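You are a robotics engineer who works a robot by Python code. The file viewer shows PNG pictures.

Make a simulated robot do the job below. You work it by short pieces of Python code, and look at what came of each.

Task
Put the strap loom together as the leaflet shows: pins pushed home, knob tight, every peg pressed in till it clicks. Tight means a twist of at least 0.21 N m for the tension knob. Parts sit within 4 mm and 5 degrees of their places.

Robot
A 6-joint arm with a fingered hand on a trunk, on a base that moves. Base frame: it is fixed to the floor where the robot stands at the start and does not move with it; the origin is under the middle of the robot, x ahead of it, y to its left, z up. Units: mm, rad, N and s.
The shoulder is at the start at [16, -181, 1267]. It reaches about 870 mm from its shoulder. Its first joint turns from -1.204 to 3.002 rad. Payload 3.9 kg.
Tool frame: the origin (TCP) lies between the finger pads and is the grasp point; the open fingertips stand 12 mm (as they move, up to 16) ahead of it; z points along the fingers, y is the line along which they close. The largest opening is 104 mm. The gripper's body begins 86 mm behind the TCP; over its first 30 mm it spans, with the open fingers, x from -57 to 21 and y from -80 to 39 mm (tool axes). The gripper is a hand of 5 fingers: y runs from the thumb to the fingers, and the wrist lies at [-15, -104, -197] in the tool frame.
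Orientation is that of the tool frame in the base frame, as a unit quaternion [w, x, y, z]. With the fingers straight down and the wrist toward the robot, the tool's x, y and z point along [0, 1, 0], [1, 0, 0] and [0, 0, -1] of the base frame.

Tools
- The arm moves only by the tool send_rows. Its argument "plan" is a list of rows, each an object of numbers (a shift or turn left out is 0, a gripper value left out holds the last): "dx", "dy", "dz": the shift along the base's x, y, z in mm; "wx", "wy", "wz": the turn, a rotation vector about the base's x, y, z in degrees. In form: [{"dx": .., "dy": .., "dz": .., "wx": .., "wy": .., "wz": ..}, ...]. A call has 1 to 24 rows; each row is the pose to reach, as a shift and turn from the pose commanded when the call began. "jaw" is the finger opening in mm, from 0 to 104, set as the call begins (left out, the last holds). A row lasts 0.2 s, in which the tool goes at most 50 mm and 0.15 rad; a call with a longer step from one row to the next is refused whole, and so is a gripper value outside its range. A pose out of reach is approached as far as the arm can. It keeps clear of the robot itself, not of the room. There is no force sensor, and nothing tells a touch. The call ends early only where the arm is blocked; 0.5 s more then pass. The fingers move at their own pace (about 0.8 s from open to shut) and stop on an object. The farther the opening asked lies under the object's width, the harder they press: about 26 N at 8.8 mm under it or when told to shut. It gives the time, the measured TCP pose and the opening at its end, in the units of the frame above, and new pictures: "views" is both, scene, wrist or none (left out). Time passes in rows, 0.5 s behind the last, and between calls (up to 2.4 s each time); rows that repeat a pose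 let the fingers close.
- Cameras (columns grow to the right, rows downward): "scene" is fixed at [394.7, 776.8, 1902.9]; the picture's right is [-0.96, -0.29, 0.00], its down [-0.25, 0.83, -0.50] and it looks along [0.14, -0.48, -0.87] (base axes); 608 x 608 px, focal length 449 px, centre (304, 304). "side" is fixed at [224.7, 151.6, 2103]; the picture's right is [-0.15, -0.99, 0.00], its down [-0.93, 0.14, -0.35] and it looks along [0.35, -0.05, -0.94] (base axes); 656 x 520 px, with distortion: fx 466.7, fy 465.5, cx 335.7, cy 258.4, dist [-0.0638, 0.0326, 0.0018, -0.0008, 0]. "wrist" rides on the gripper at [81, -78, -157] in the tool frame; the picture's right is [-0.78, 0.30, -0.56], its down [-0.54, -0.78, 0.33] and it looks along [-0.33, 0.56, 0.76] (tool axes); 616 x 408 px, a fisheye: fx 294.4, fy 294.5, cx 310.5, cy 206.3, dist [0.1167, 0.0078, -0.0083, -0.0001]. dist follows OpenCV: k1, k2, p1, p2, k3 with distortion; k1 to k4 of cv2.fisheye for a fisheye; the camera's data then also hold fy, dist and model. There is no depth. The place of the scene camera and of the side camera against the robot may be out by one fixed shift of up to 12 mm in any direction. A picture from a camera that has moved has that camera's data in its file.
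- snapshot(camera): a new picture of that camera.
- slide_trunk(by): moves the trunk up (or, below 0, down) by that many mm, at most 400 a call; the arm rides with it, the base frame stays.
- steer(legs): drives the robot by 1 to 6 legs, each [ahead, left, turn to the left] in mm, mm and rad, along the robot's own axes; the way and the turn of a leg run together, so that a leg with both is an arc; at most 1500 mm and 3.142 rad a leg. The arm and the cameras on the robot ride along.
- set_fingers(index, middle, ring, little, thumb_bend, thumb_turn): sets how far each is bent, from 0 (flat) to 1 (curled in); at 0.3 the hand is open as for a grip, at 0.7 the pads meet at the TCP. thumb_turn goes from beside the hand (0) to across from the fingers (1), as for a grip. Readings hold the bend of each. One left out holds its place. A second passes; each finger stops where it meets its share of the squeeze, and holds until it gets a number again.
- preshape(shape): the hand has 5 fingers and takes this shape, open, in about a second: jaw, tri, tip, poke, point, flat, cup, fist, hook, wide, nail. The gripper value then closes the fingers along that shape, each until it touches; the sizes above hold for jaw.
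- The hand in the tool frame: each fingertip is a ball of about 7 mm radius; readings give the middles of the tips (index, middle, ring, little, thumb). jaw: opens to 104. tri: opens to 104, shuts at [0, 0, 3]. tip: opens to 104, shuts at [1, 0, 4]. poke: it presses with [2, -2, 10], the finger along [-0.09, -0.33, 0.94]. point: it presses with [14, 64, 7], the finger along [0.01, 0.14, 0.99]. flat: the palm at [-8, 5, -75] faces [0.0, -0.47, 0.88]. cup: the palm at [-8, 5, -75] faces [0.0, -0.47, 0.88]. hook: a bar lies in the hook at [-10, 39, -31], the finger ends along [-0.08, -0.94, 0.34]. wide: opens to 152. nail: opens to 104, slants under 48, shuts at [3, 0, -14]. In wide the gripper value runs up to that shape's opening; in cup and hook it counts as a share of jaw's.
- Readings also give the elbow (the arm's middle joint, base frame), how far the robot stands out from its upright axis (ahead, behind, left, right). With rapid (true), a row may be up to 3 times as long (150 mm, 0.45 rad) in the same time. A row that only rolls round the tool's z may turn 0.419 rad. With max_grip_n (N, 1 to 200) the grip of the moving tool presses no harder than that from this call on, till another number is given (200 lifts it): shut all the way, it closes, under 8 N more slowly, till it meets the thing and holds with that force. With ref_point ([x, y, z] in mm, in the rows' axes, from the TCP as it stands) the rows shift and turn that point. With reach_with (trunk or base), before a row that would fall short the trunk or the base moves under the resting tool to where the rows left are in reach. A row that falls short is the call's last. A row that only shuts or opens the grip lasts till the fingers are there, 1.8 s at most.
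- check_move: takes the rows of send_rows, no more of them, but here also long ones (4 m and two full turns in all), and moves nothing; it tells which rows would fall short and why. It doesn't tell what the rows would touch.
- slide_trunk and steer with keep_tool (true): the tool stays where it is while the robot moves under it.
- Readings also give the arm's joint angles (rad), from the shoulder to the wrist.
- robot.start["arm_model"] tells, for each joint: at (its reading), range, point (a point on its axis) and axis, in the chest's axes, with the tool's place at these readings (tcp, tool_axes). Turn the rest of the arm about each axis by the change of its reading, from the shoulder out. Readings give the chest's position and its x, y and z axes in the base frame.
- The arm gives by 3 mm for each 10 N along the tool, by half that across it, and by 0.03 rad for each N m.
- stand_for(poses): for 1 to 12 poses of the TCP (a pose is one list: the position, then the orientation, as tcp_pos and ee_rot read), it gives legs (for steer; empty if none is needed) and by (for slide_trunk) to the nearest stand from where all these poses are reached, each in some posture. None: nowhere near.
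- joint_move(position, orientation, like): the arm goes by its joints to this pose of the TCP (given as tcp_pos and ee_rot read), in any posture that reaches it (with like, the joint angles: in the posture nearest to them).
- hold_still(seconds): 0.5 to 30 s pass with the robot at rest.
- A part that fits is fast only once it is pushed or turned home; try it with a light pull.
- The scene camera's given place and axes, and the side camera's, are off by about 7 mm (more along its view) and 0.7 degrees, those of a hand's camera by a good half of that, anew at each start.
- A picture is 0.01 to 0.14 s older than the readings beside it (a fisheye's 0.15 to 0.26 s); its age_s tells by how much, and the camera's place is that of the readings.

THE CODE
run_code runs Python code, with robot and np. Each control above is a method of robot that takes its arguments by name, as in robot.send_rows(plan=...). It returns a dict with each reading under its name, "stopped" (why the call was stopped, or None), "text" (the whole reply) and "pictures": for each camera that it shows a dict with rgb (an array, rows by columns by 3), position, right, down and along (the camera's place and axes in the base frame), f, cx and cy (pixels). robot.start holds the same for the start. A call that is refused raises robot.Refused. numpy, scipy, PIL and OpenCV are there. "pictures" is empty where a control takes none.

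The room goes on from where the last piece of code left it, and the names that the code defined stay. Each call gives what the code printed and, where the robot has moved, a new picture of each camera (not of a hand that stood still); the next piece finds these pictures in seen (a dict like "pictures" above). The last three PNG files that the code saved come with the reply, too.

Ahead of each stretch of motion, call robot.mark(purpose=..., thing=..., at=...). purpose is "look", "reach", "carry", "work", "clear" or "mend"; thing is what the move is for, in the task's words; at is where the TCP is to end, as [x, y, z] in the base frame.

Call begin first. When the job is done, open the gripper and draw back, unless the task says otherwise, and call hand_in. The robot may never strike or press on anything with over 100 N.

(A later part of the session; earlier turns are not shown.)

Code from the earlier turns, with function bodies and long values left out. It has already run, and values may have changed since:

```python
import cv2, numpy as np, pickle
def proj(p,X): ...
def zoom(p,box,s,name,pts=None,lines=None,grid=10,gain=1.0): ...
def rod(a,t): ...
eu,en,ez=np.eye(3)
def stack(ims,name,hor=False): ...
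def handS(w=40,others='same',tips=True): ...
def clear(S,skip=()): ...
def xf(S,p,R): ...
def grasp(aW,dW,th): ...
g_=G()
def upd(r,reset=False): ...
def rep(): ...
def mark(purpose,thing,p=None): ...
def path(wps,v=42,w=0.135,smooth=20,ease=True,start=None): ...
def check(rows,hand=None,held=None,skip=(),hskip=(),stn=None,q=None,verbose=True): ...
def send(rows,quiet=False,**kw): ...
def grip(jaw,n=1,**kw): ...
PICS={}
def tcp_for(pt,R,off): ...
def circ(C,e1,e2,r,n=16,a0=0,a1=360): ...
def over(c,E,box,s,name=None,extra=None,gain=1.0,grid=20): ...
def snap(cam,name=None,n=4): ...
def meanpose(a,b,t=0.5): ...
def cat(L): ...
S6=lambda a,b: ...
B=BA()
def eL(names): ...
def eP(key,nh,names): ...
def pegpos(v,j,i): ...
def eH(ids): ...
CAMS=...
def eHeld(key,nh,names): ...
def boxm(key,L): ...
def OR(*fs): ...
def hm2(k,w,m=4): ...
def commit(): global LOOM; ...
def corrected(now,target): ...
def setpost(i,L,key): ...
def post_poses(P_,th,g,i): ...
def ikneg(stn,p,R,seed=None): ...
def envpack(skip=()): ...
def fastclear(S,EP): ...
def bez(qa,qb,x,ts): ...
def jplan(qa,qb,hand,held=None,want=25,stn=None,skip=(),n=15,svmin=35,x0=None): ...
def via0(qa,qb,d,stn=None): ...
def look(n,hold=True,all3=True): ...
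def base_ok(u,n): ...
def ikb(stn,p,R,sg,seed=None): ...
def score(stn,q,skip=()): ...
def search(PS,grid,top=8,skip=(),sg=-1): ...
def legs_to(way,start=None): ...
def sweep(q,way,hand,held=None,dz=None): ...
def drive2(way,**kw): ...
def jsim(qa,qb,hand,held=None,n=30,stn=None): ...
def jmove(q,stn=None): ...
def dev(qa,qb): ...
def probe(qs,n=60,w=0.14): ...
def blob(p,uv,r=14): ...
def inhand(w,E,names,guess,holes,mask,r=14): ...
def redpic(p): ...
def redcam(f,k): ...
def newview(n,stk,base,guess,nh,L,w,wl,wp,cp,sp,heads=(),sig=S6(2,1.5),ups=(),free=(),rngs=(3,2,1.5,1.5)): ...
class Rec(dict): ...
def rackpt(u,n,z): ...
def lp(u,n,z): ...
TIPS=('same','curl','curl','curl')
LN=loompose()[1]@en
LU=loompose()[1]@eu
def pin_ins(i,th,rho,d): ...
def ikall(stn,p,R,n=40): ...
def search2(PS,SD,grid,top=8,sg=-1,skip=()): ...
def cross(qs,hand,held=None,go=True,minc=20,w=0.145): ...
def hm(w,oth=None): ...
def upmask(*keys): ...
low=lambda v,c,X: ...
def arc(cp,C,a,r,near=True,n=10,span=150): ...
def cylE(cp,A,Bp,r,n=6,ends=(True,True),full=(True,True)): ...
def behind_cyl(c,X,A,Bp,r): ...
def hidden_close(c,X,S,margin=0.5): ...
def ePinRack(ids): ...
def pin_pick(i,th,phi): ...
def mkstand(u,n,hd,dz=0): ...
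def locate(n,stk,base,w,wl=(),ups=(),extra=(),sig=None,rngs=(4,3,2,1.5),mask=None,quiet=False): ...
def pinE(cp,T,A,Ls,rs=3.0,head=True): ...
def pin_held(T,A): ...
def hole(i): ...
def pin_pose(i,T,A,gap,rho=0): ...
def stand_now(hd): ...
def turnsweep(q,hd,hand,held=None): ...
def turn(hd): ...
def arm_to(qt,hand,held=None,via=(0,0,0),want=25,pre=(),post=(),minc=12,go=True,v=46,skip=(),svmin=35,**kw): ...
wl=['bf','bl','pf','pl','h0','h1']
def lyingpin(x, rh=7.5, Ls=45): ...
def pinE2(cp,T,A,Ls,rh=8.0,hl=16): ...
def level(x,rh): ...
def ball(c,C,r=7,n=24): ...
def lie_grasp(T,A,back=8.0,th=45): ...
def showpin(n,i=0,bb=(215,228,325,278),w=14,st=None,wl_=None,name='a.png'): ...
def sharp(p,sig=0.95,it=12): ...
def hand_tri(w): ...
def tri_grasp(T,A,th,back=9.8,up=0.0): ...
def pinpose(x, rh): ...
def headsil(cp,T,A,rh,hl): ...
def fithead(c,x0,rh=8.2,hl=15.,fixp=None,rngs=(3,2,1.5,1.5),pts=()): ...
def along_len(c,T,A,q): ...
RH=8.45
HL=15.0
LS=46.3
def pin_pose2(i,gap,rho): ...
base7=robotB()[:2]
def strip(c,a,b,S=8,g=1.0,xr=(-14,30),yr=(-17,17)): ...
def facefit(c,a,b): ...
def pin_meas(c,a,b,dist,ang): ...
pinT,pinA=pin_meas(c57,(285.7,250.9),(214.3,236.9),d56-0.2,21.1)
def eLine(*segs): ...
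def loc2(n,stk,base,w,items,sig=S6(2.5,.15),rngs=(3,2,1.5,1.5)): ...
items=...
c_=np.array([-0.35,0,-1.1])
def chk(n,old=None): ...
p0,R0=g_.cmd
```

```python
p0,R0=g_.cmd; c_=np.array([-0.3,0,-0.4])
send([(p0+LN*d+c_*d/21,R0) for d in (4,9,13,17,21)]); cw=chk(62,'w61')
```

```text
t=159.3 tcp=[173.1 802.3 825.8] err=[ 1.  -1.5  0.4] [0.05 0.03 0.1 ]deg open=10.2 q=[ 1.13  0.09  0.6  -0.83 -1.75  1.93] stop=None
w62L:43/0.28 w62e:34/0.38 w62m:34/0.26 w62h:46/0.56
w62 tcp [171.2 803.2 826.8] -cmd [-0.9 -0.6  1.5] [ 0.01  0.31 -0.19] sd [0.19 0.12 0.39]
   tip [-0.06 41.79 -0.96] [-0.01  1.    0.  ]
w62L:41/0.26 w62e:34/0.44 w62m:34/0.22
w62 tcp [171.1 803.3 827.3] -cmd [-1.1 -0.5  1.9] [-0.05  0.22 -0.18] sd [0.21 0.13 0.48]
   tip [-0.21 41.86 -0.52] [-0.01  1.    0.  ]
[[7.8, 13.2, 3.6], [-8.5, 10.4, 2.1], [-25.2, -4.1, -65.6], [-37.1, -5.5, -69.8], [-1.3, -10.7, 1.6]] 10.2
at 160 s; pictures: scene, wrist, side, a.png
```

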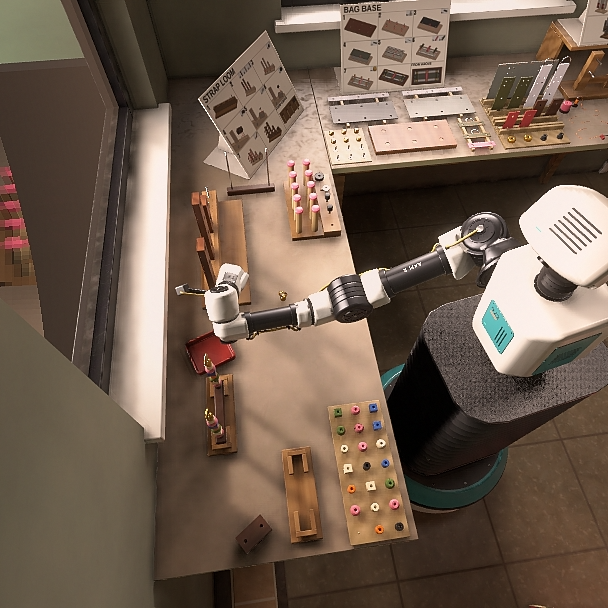

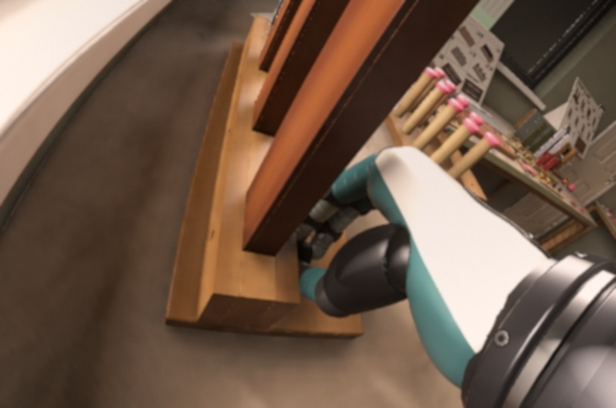

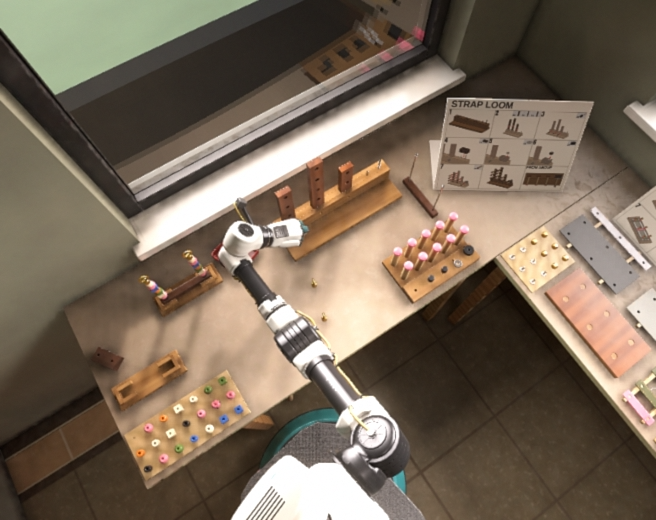

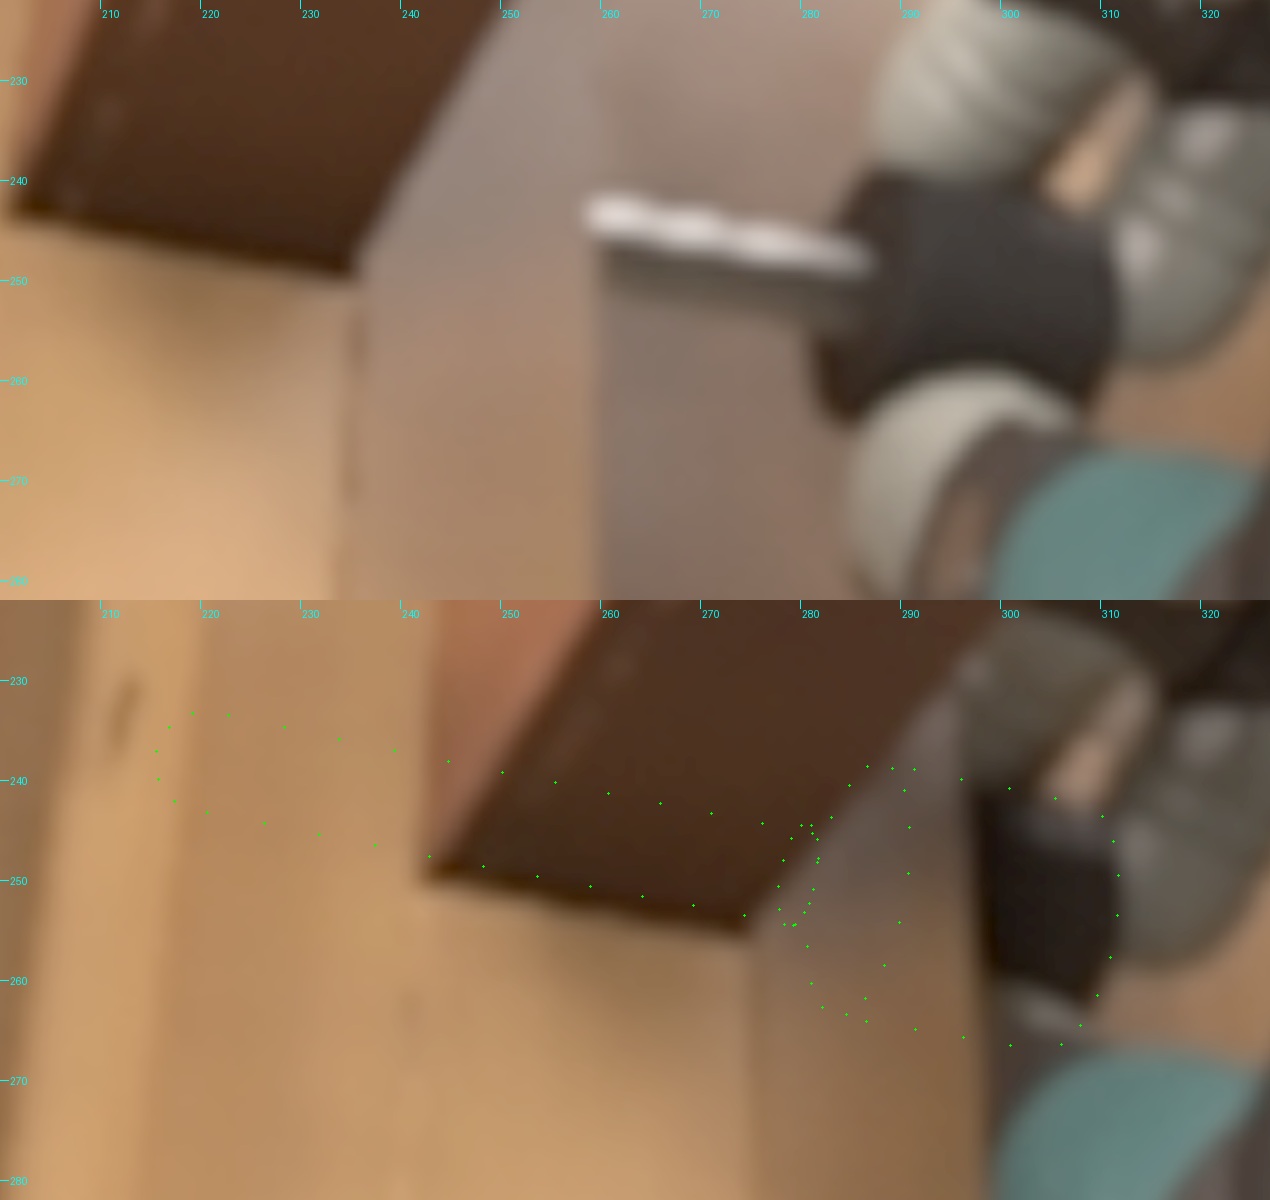

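```python
p0,R0=g_.cmd
send([(p0+LN*d,R0) for d in (2.5,5,7)]); cw=chk(63,'w62')
```

```text
t=160.9 tcp=[173.9 808.6 826.2] err=[ 1.8 -2.3  0.8] [-0.02 -0.18 -0.04]deg open=9.7 q=[ 1.17  0.09  0.52 -0.83 -1.72  1.96] stop=None
w63L:44/0.23 w63e:33/0.34 w63m:34/0.23 w63h:36/0.55
w63 tcp [172.  807.2 826.3] -cmd [-0.  -3.7  1. ] [-0.15  0.17 -0.37] sd [0.2  0.13 0.42]
   tip [ 0.93 45.71 -1.57] [-0.01  1.   -0.  ]
w63L:44/0.21 w63e:33/0.44 w63m:34/0.17
w63 tcp [171.8 807.3 826.9] -cmd [-0.2 -3.6  1.5] [-0.2   0.09 -0.35] sd [0.22 0.14 0.52]
   tip [ 0.73 45.8  -1.08] [-0.01  1.   -0.  ]
[[10.3, 14.3, 4.8], [-9.0, 9.3, 3.2], [-25.2, -4.1, -65.6], [-37.1, -5.5, -69.8], [-2.1, -8.0, 1.6]] 8.5
at 161 s; pictures: scene, wrist, side, a.png
```

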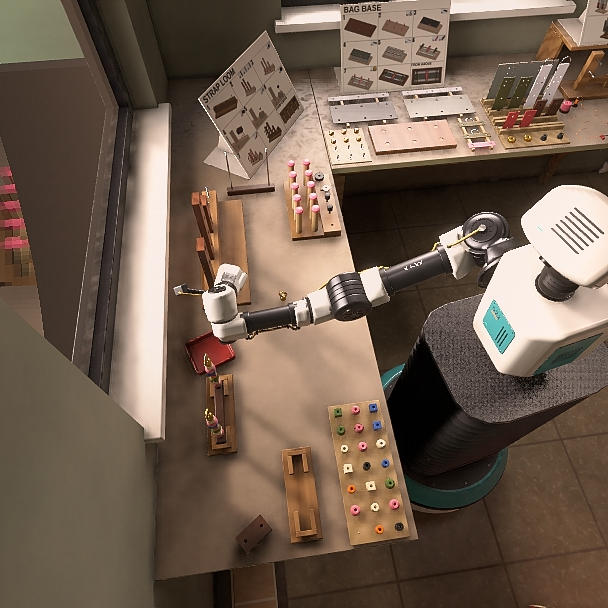

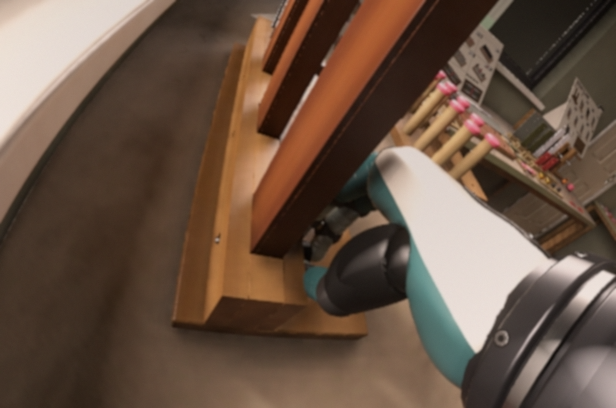

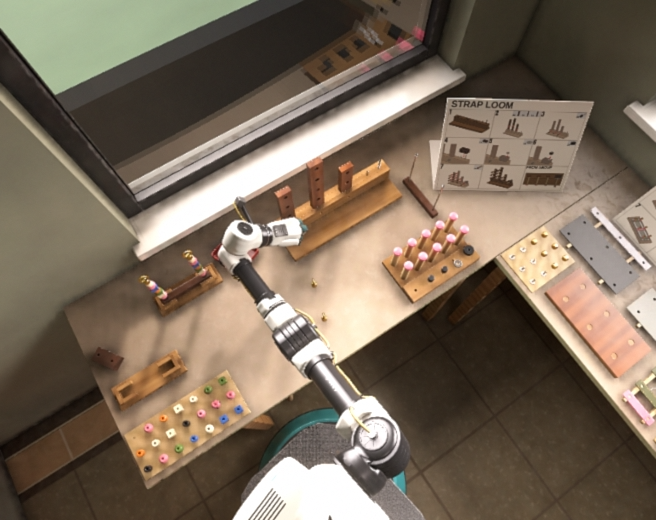

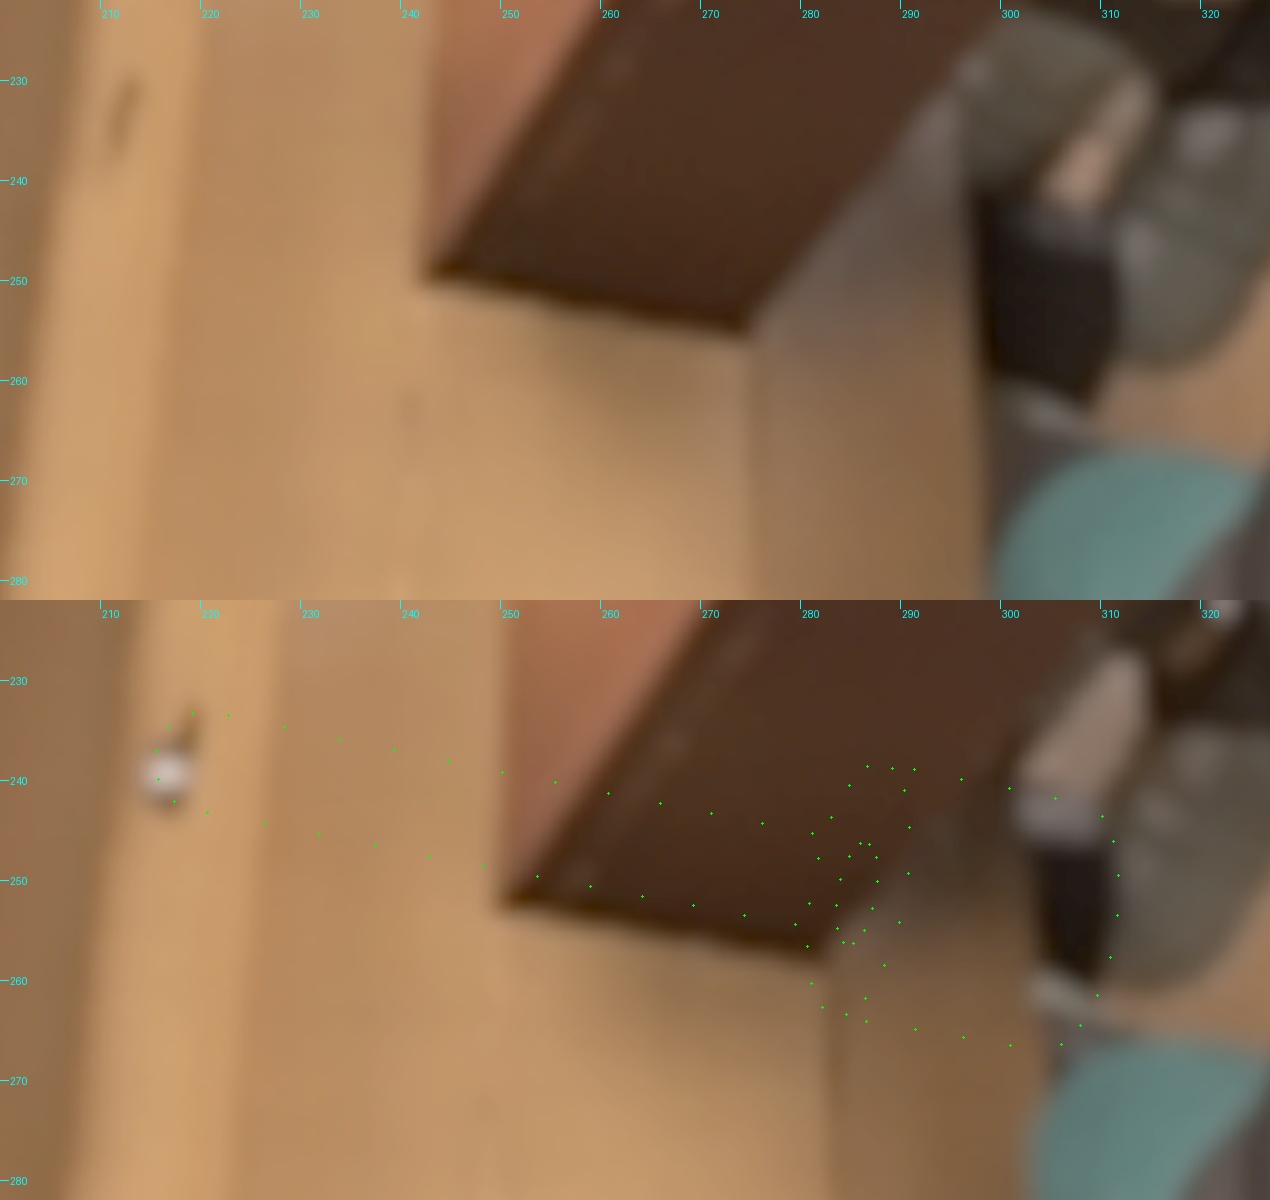

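```python
p0,R0=g_.cmd
send([(p0-LN*d,R0) for d in (4,7.5)]); cw=chk(64,'w63')
```

```text
t=162.4 tcp=[172.1 803.1 825.7] err=[ 0.  -0.3  0.3] [-0.06  0.07  0.09]deg open=8.4 q=[ 1.12  0.09  0.62 -0.83 -1.75  1.92] stop=None
w64L:41/0.26 w64e:33/0.39 w64m:34/0.24 w64h:46/0.57
w64 tcp [171.8 802.  826.7] -cmd [-0.4 -1.4  1.4] [-0.01  0.21 -0.22] sd [0.2  0.12 0.42]
   tip [ 0.53 40.53 -1.05] [-0.01  1.    0.  ]
w64L:42/0.29 w64e:33/0.50 w64m:34/0.21
w64 tcp [171.5 802.1 827.6] -cmd [-0.6 -1.3  2.2] [-0.09  0.13 -0.24] sd [0.23 0.12 0.55]
   tip [ 0.29 40.61 -0.3 ] [-0.01  1.    0.  ]
[[10.0, 13.9, 3.9], [-10.1, 2.1, -0.5], [-25.2, -4.1, -65.6], [-37.1, -5.5, -69.8], [0.7, -9.9, 3.3]] 8.0
at 163 s; pictures: scene, wrist, side, a.png
```

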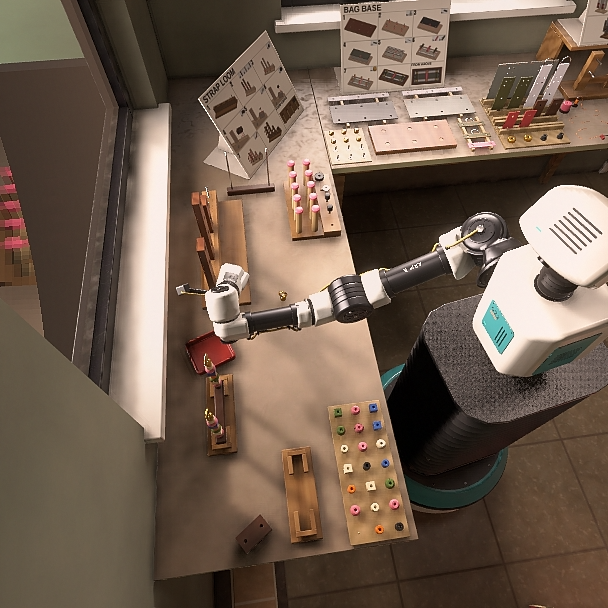

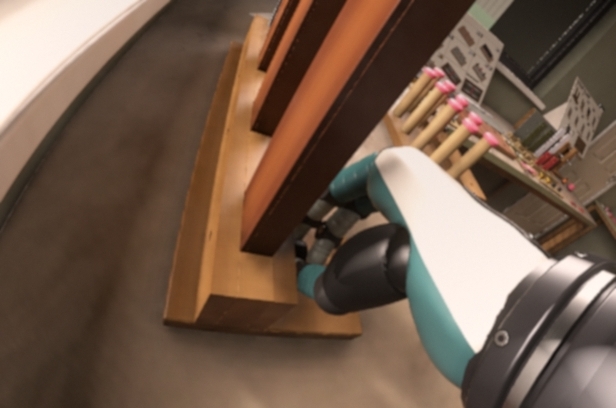

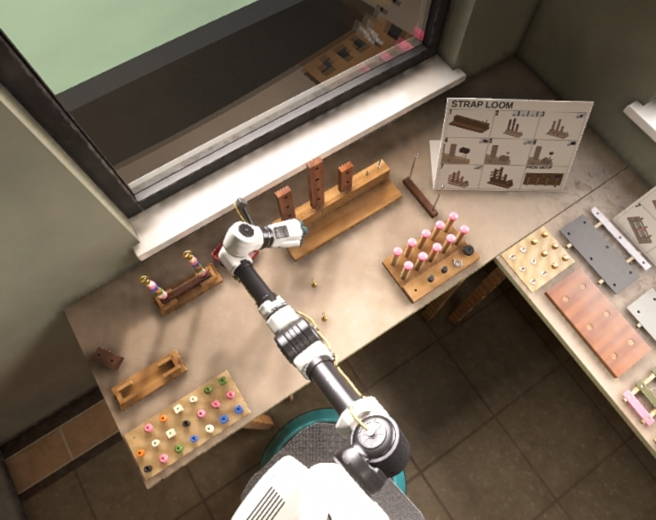

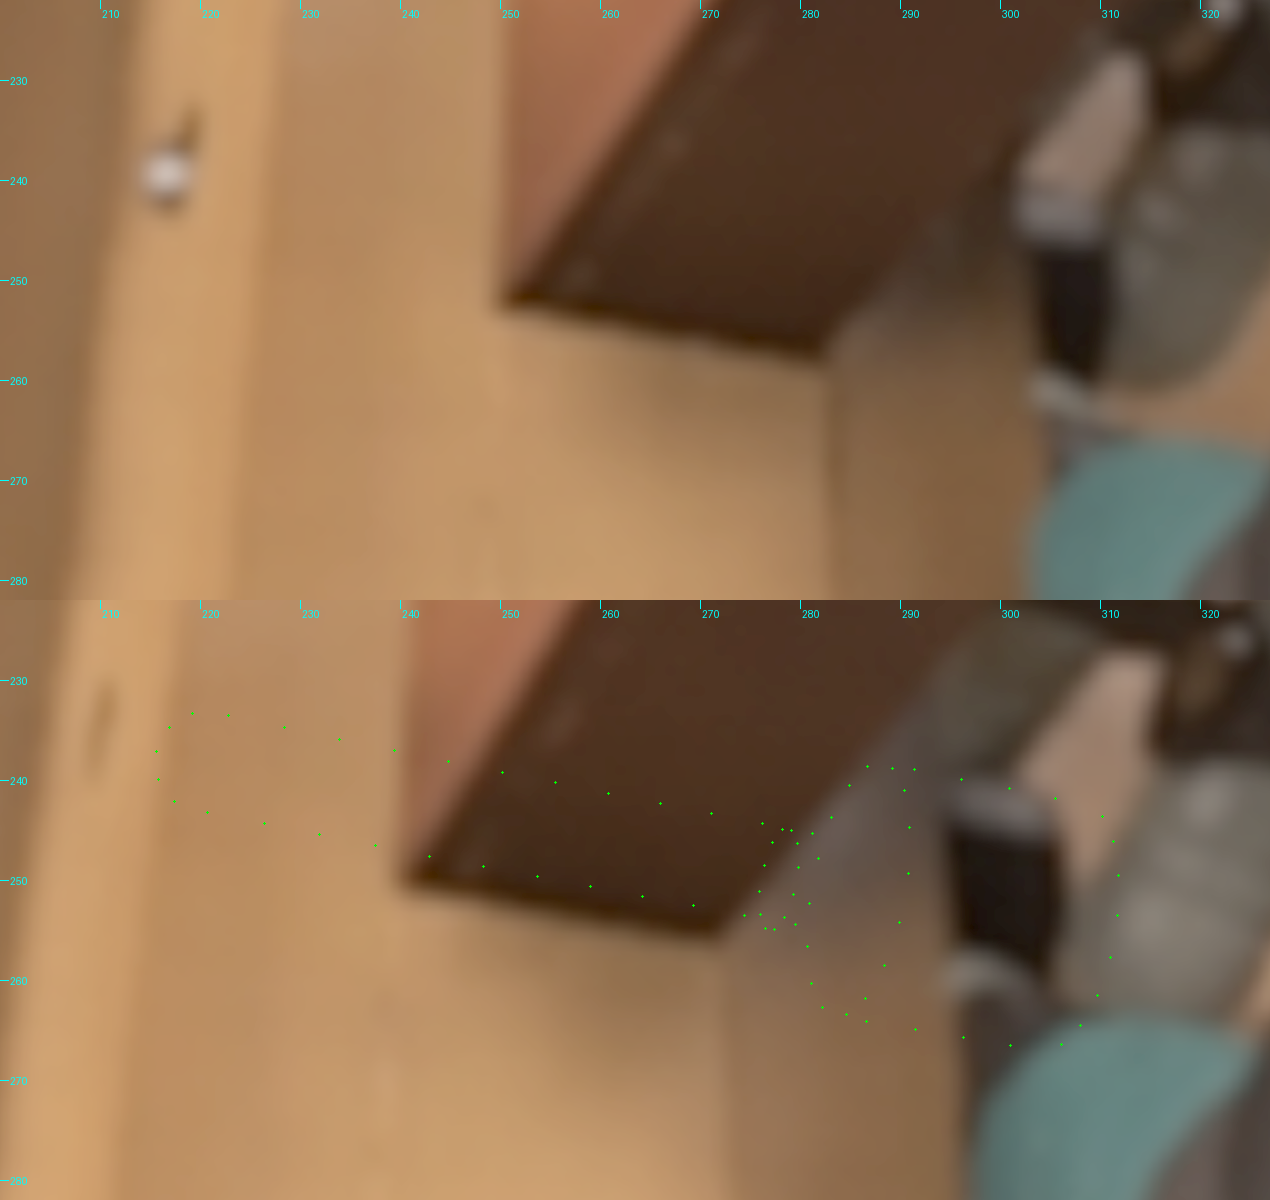

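```python
now=cw['tcpc']
def pinch_pose(i,gap,back=8.0,rho=0):
    """pinch on the head of a pin in hole i whose head stands gap before the face"""
    R=grasp(LN,rod(LN,np.radians(rho))@-ez,45); return tcp_for(hole(i)-LN*(gap+back),R,[1.0,-0.6,3.3]),R
G=pinch_pose(0,2.0); pre=(G[0]-LN*18+ez*10,G[1]); htip=handS(28,list(TIPS))
rows=path([corrected(now,(now[0]-LN*13+ez*4,now[1])),corrected(now,pre)],v=14,w=0.14,smooth=6); c=check(rows,hand_tri(30),skip=('pin1',))
print(clear(xf(handS(104,list(TIPS)),*pre),('pin1',)), g_.stn.ik(*pinch_pose(0,-3),c['q']))
mark('clear','pin',pre[0]); grip(30); send(rows); upd(robot.preshape(shape='tip')); HOTH=TIPS; look(65)
tp,names=locate(65,'st7',base7,104,wl,['uM','uL','uS'],sig=S6(2.5,.2)); cw=CAMS['w65'](B.v)
def headE(c,i,gap): return {'p':cat(cylE(c['position'],hole(i)-LN*(gap+HL),hole(i)-LN*gap,RH,5))}
u=proj(cw,hole(0))[0]; bb=(u[0]-25,u[1]-25,u[0]+45,u[1]+25)
stack([zoom(cw,bb,14,None,gain=1.6),over(cw,headE(cw,0,2.0),bb,14,None,gain=1.6,grid=10)],'a.png')
```

```text
rows=7 ikerr=0.0 marg=0.24 sv=-104..-56 dq=0.25 arm=(12.3, 'table', 6) hand=(8.2, 'beam', 29, 0) held=(1000000000.0,) qend=[ 0.53  0.22  1.57 -0.56 -1.35  1.93]
(16.1, 'plate', 85) (array([ 0.58,  0.21,  1.45, -0.58, -1.3 ,  1.96]), np.float64(0.0010441921396552296))
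t=164.4 tcp=[173.7 803.4 825. ] err=[ 1.6  0.  -0.4] [0.03 0.02 0.21]deg open=30.6 q=[ 1.12  0.09  0.61 -0.83 -1.75  1.92] stop=None
t=166.4 tcp=[177.2 788.8 833.8] err=[ 1.2 -0.9 -0.1] [ 0.07 -0.06 -0.14]deg open=30.5 q=[ 0.53  0.21  1.57 -0.58 -1.36  1.93] stop=None
w65L:100/0.25 w65m:37/0.11 w65y:32/0.22 w65l:27/0.30 w65x:32/0.13 w65s:21/0.14 w65z:16/0.24
w65 tcp [175.6 789.5 834.4] -cmd [-0.4 -0.2  0.6] [ 0.18 -0.15 -0.09] sd [0.13 0.13 0.14]
at 170 s; pictures: scene, wrist, side, a.png
```

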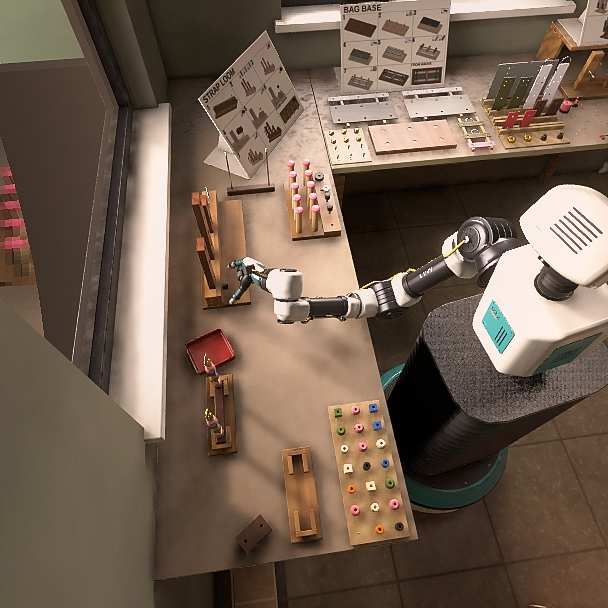

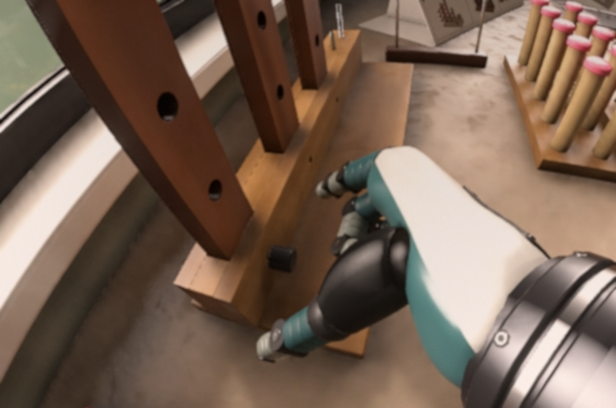

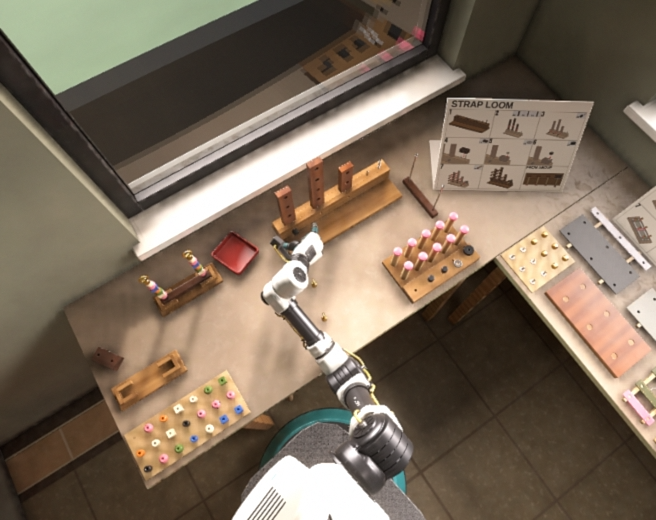

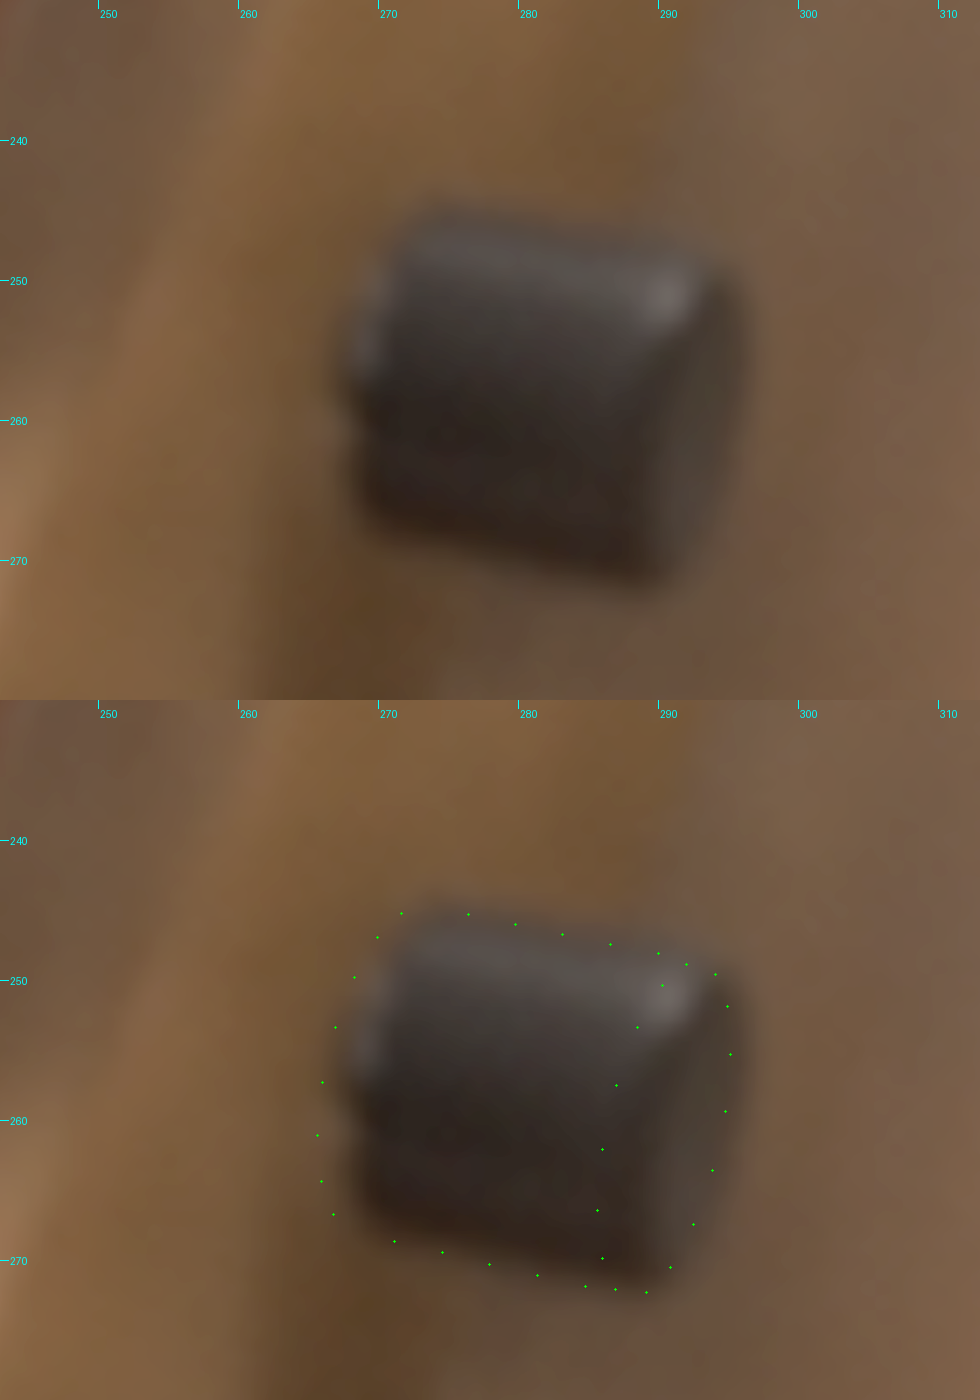

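```python
G=pinch_pose(0,3.5,back=9.0); tgt=corrected(cw['tcpc'],G); p0,R0=g_.cmd
rows=[meanpose((p0,R0),tgt,t) for t in (0.15,0.45,0.8,1.0)]; check(rows,htip,skip=('pin1',))
mark('work','pin',G[0]+LN*4); send(rows,jaw=28); grip(0,max_grip_n=22)
p0,R0=g_.cmd; send([(p0+LN*d,R0) for d in (3,6,8.5)]); look(66,all3=False)
def showhead(n,i,gap,st=None,w=12,name='a.png'):
    tp,names=locate(n,*(st or ('st7',base7)),w,wl,['uM','uL','uS'],sig=S6(2.5,.2)); c=CAMS['w%d'%n](B.v); print(g_.r['opening'],np.array(g_.r['fingertips'])[[0,4]].tolist())
    u=proj(c,hole(i))[0]; bb=(u[0]-25,u[1]-25,u[0]+45,u[1]+25)
    stack([zoom(c,bb,14,None,gain=1.6),over(c,headE(c,i,gap),bb,14,None,gain=1.6,grid=10)],name); return c
cw=showhead(66,0,0)
```

```text
rows=4 ikerr=0.0 marg=0.61 sv=-98..-98 dq=0.03 arm=(12.1, 'table', 0) hand=(1.2, 'beam', 91, 3) held=(1000000000.0,) qend=[ 0.56  0.21  1.49 -0.57 -1.32  1.95]
t=170.9 tcp=[177.9 802.  824.7] err=[ 1.3 -1.   0.4] [ 0.17  0.13 -0.04]deg open=32.1 q=[ 0.56  0.21  1.5  -0.57 -1.32  1.95] stop=None
t=172.5 tcp=[178.2 802.  824.6] err=[ 1.6 -1.1  0.3] [ 0.17  0.13 -0.04]deg open=9.3 q=[ 0.56  0.21  1.5  -0.57 -1.32  1.95] stop=None
t=173.4 tcp=[178.6 805.3 825.6] err=[ 2.  -6.2  1.3] [-0.24  0.15 -0.2 ]deg open=9.2 q=[ 0.58  0.2   1.47 -0.58 -1.32  1.95] stop=None
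w66L:108/0.21 w66m:34/0.14 w66y:32/0.25 w66l:25/0.30 w66x:23/0.12 w66s:17/0.21 w66z:13/0.40
w66 tcp [176.1 805.9 825.8] -cmd [-0.4 -5.6  1.4] [-0.13  0.18 -0.23] sd [0.12 0.11 0.12]
9.2 [[1.5, 11.3, 3.6], [-1.3, -14.0, 2.8]]
at 174 s; pictures: scene, wrist, side, a.png
```

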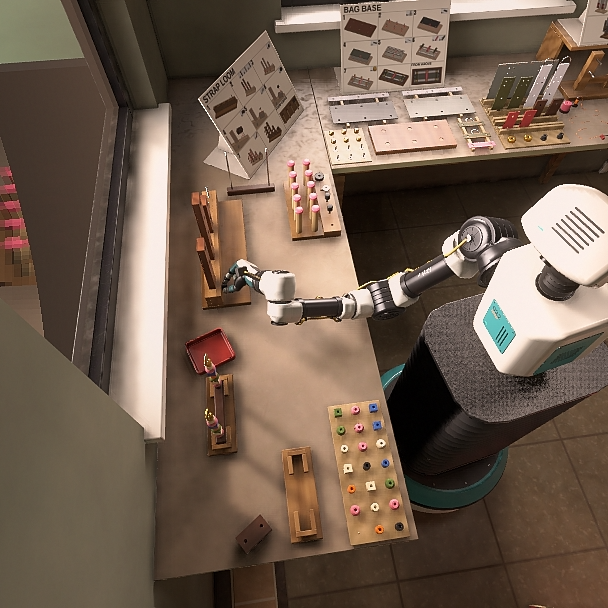

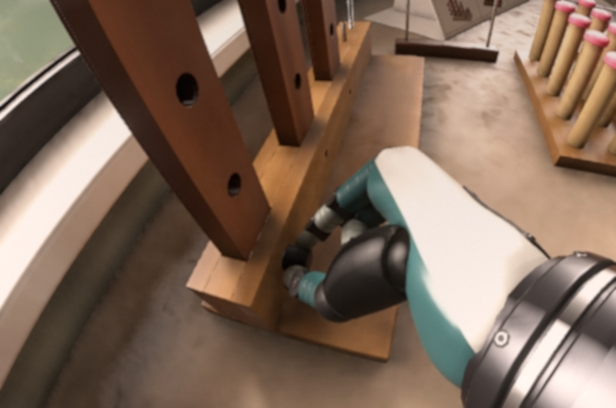

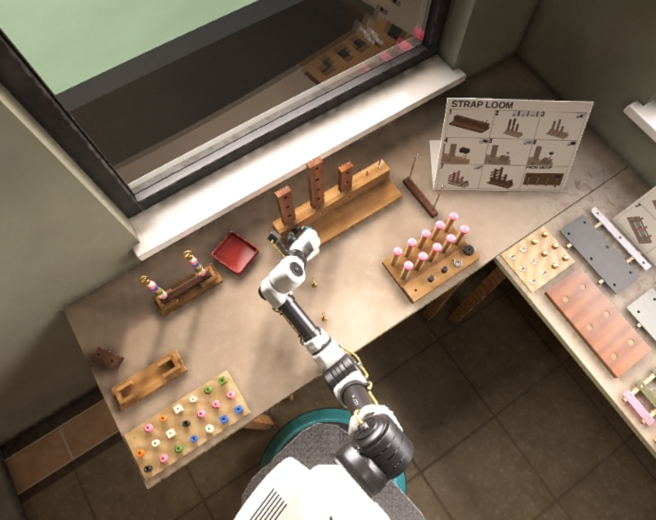

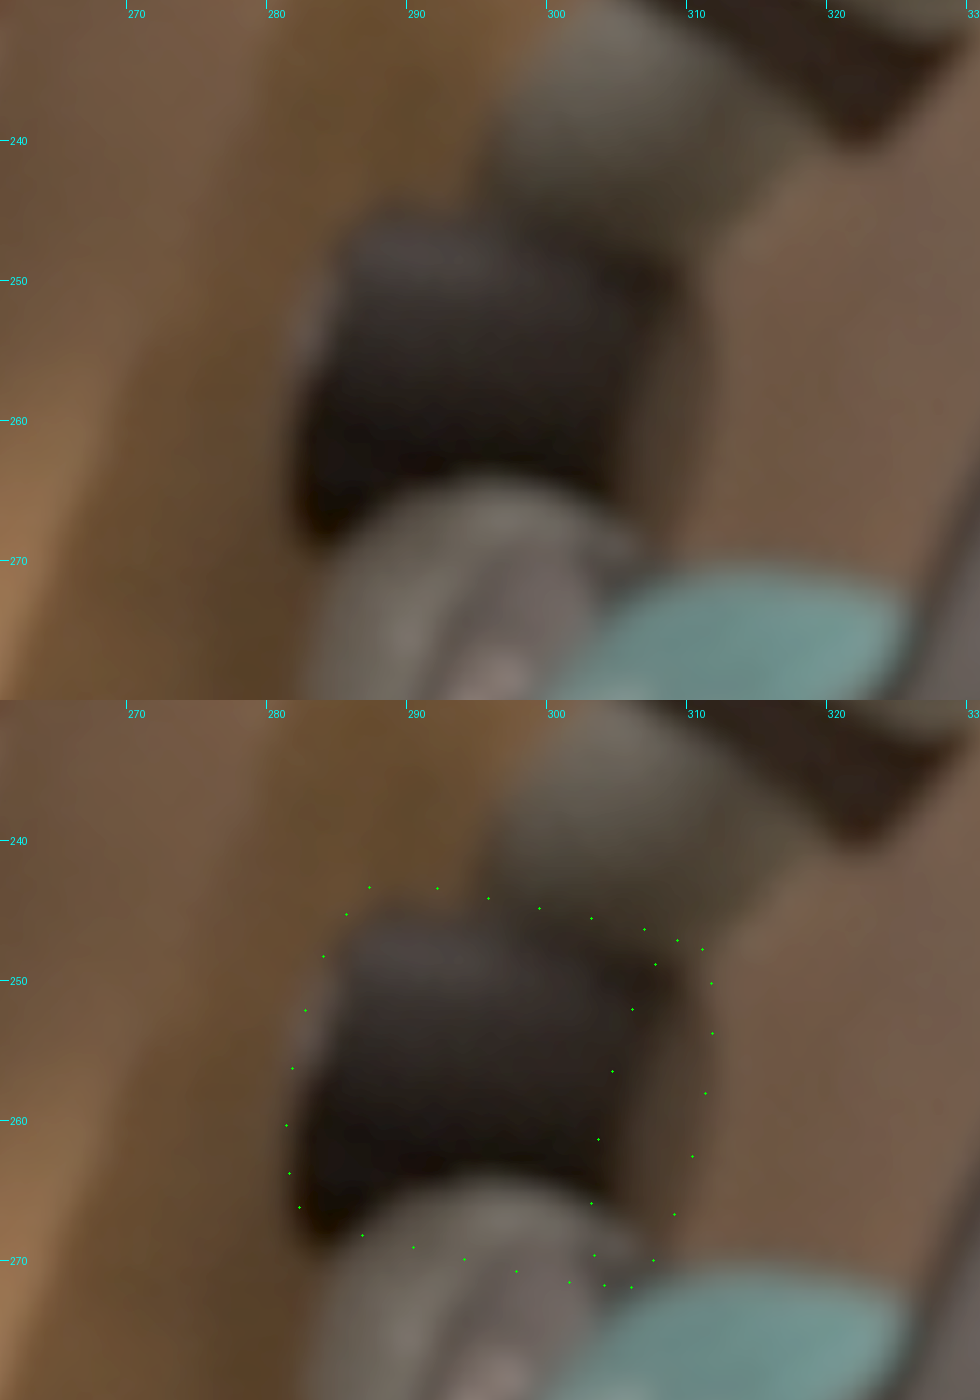

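```python
p0,R0=g_.cmd
send([(p0-LN*d,R0) for d in (3,5,5)],max_grip_n=3); print(g_.r['opening'])
send([(p0-LN*d,R0) for d in (7.5,10)]); look(67,all3=False); cw=showhead(67,0,0)
```

```text
t=175.0 tcp=[176.6 804.6 824.4] err=[ 0.  -2.   0.1] [ 0.02  0.16 -0.05]deg open=9.4 q=[ 0.57  0.21  1.49 -0.57 -1.32  1.95] stop=None
9.4
t=176.0 tcp=[178.  800.7 824.7] err=[ 1.4 -0.9  0.4] [ 0.02  0.16 -0.05]deg open=10.6 q=[ 0.56  0.21  1.51 -0.57 -1.33  1.95] stop=None
w67L:110/0.22 w67m:34/0.12 w67y:32/0.28 w67l:24/0.25 w67x:23/0.13 w67s:18/0.23 w67z:15/0.33
w67 tcp [175.9 801.  825.2] -cmd [-0.7 -0.5  0.8] [ 0.04  0.21 -0.01] sd [0.12 0.11 0.11]
10.6 [[0.9, 12.0, 4.4], [0.8, -15.9, 3.2]]
at 176 s; pictures: scene, wrist, side, a.png
```

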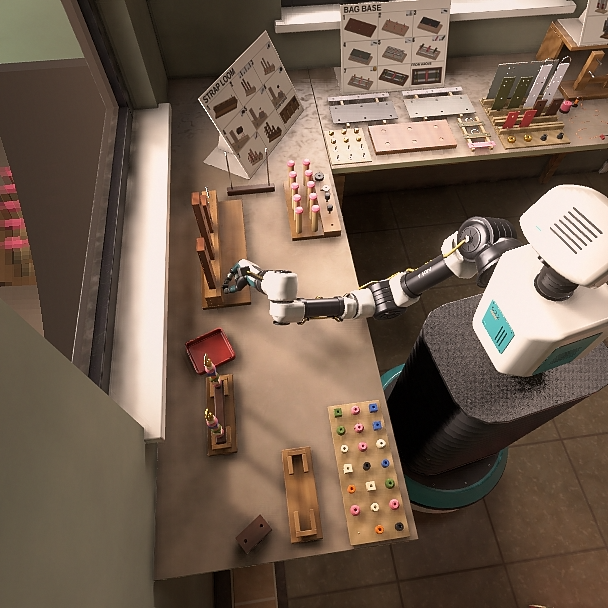

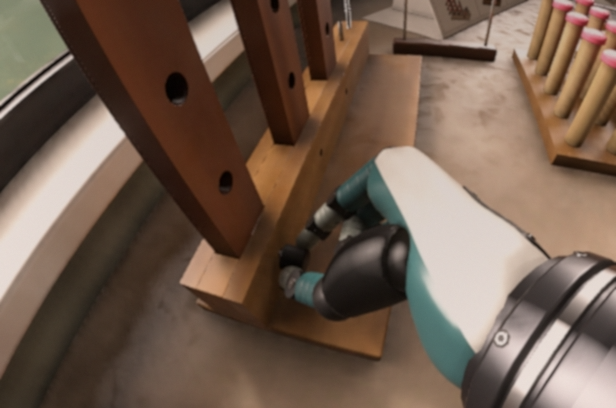

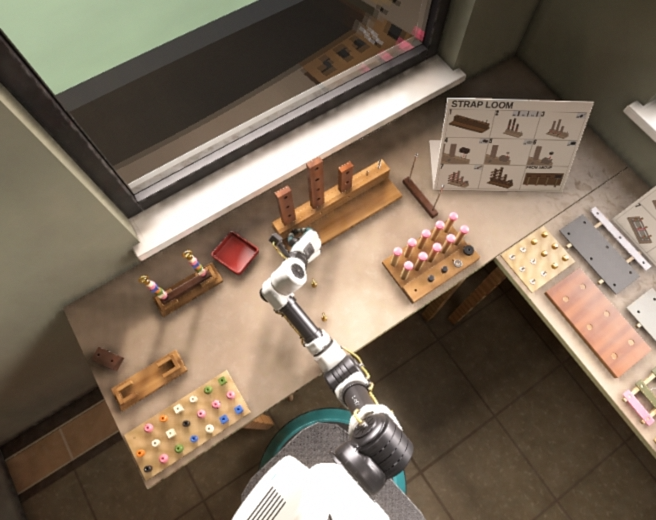

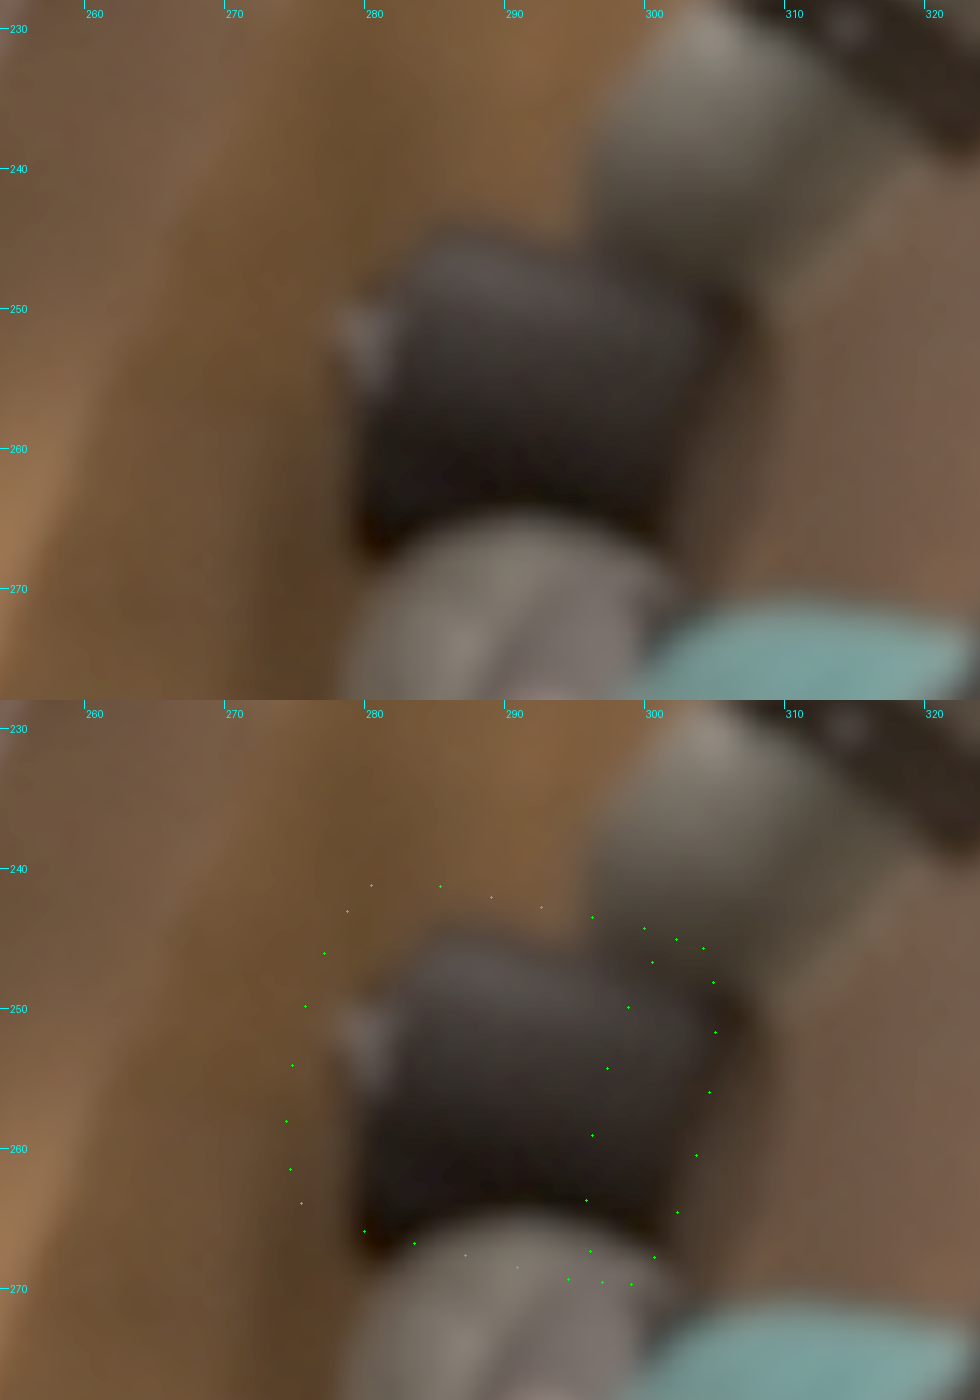

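```python
p0,R0=g_.cmd
send([(p0+LN*d,R0) for d in (0.5,4,8,11.5)],max_grip_n=200); rep()
send([(p0+LN*d,R0) for d in (8,4.5)]); grip(23); look(68,all3=False); cw=showhead(68,0,0,w=23,name='b.png')
```

```text
t=177.5 tcp=[178.9 806.9 825.9] err=[ 2.4 -6.1  1.6] [-0.14  0.11 -0.46]deg open=8.2 q=[ 0.58  0.2   1.46 -0.58 -1.32  1.95] stop=None
t=177.5 tcp=[178.9 806.9 825.9] err=[ 2.4 -6.1  1.6] [-0.14  0.11 -0.46]deg open=8.2 q=[ 0.58  0.2   1.46 -0.58 -1.32  1.95] stop=None
t=178.1 tcp=[177.5 805.4 825.6] err=[ 0.9 -0.7  1.3] [ 0.01  0.1  -0.2 ]deg open=8.1 q=[ 0.57  0.21  1.49 -0.57 -1.32  1.95] stop=None
t=179.5 tcp=[177.5 804.9 824.7] err=[ 0.9 -1.1  0.4] [0.06 0.11 0.07]deg open=24.6 q=[ 0.57  0.21  1.49 -0.57 -1.32  1.95] stop=None
w68L:103/0.20 w68m:34/0.15 w68y:32/0.33 w68l:25/0.24 w68x:22/0.20 w68s:17/0.24 w68z:13/0.24
w68 tcp [175.4 805.  825.4] -cmd [-1.1 -1.1  1.1] [ 0.1   0.24 -0.01] sd [0.11 0.11 0.12]
24.6 [[0.2, 19.1, 4.1], [0.4, -18.9, 2.8]]
at 180 s; pictures: scene, wrist, side, b.png
```

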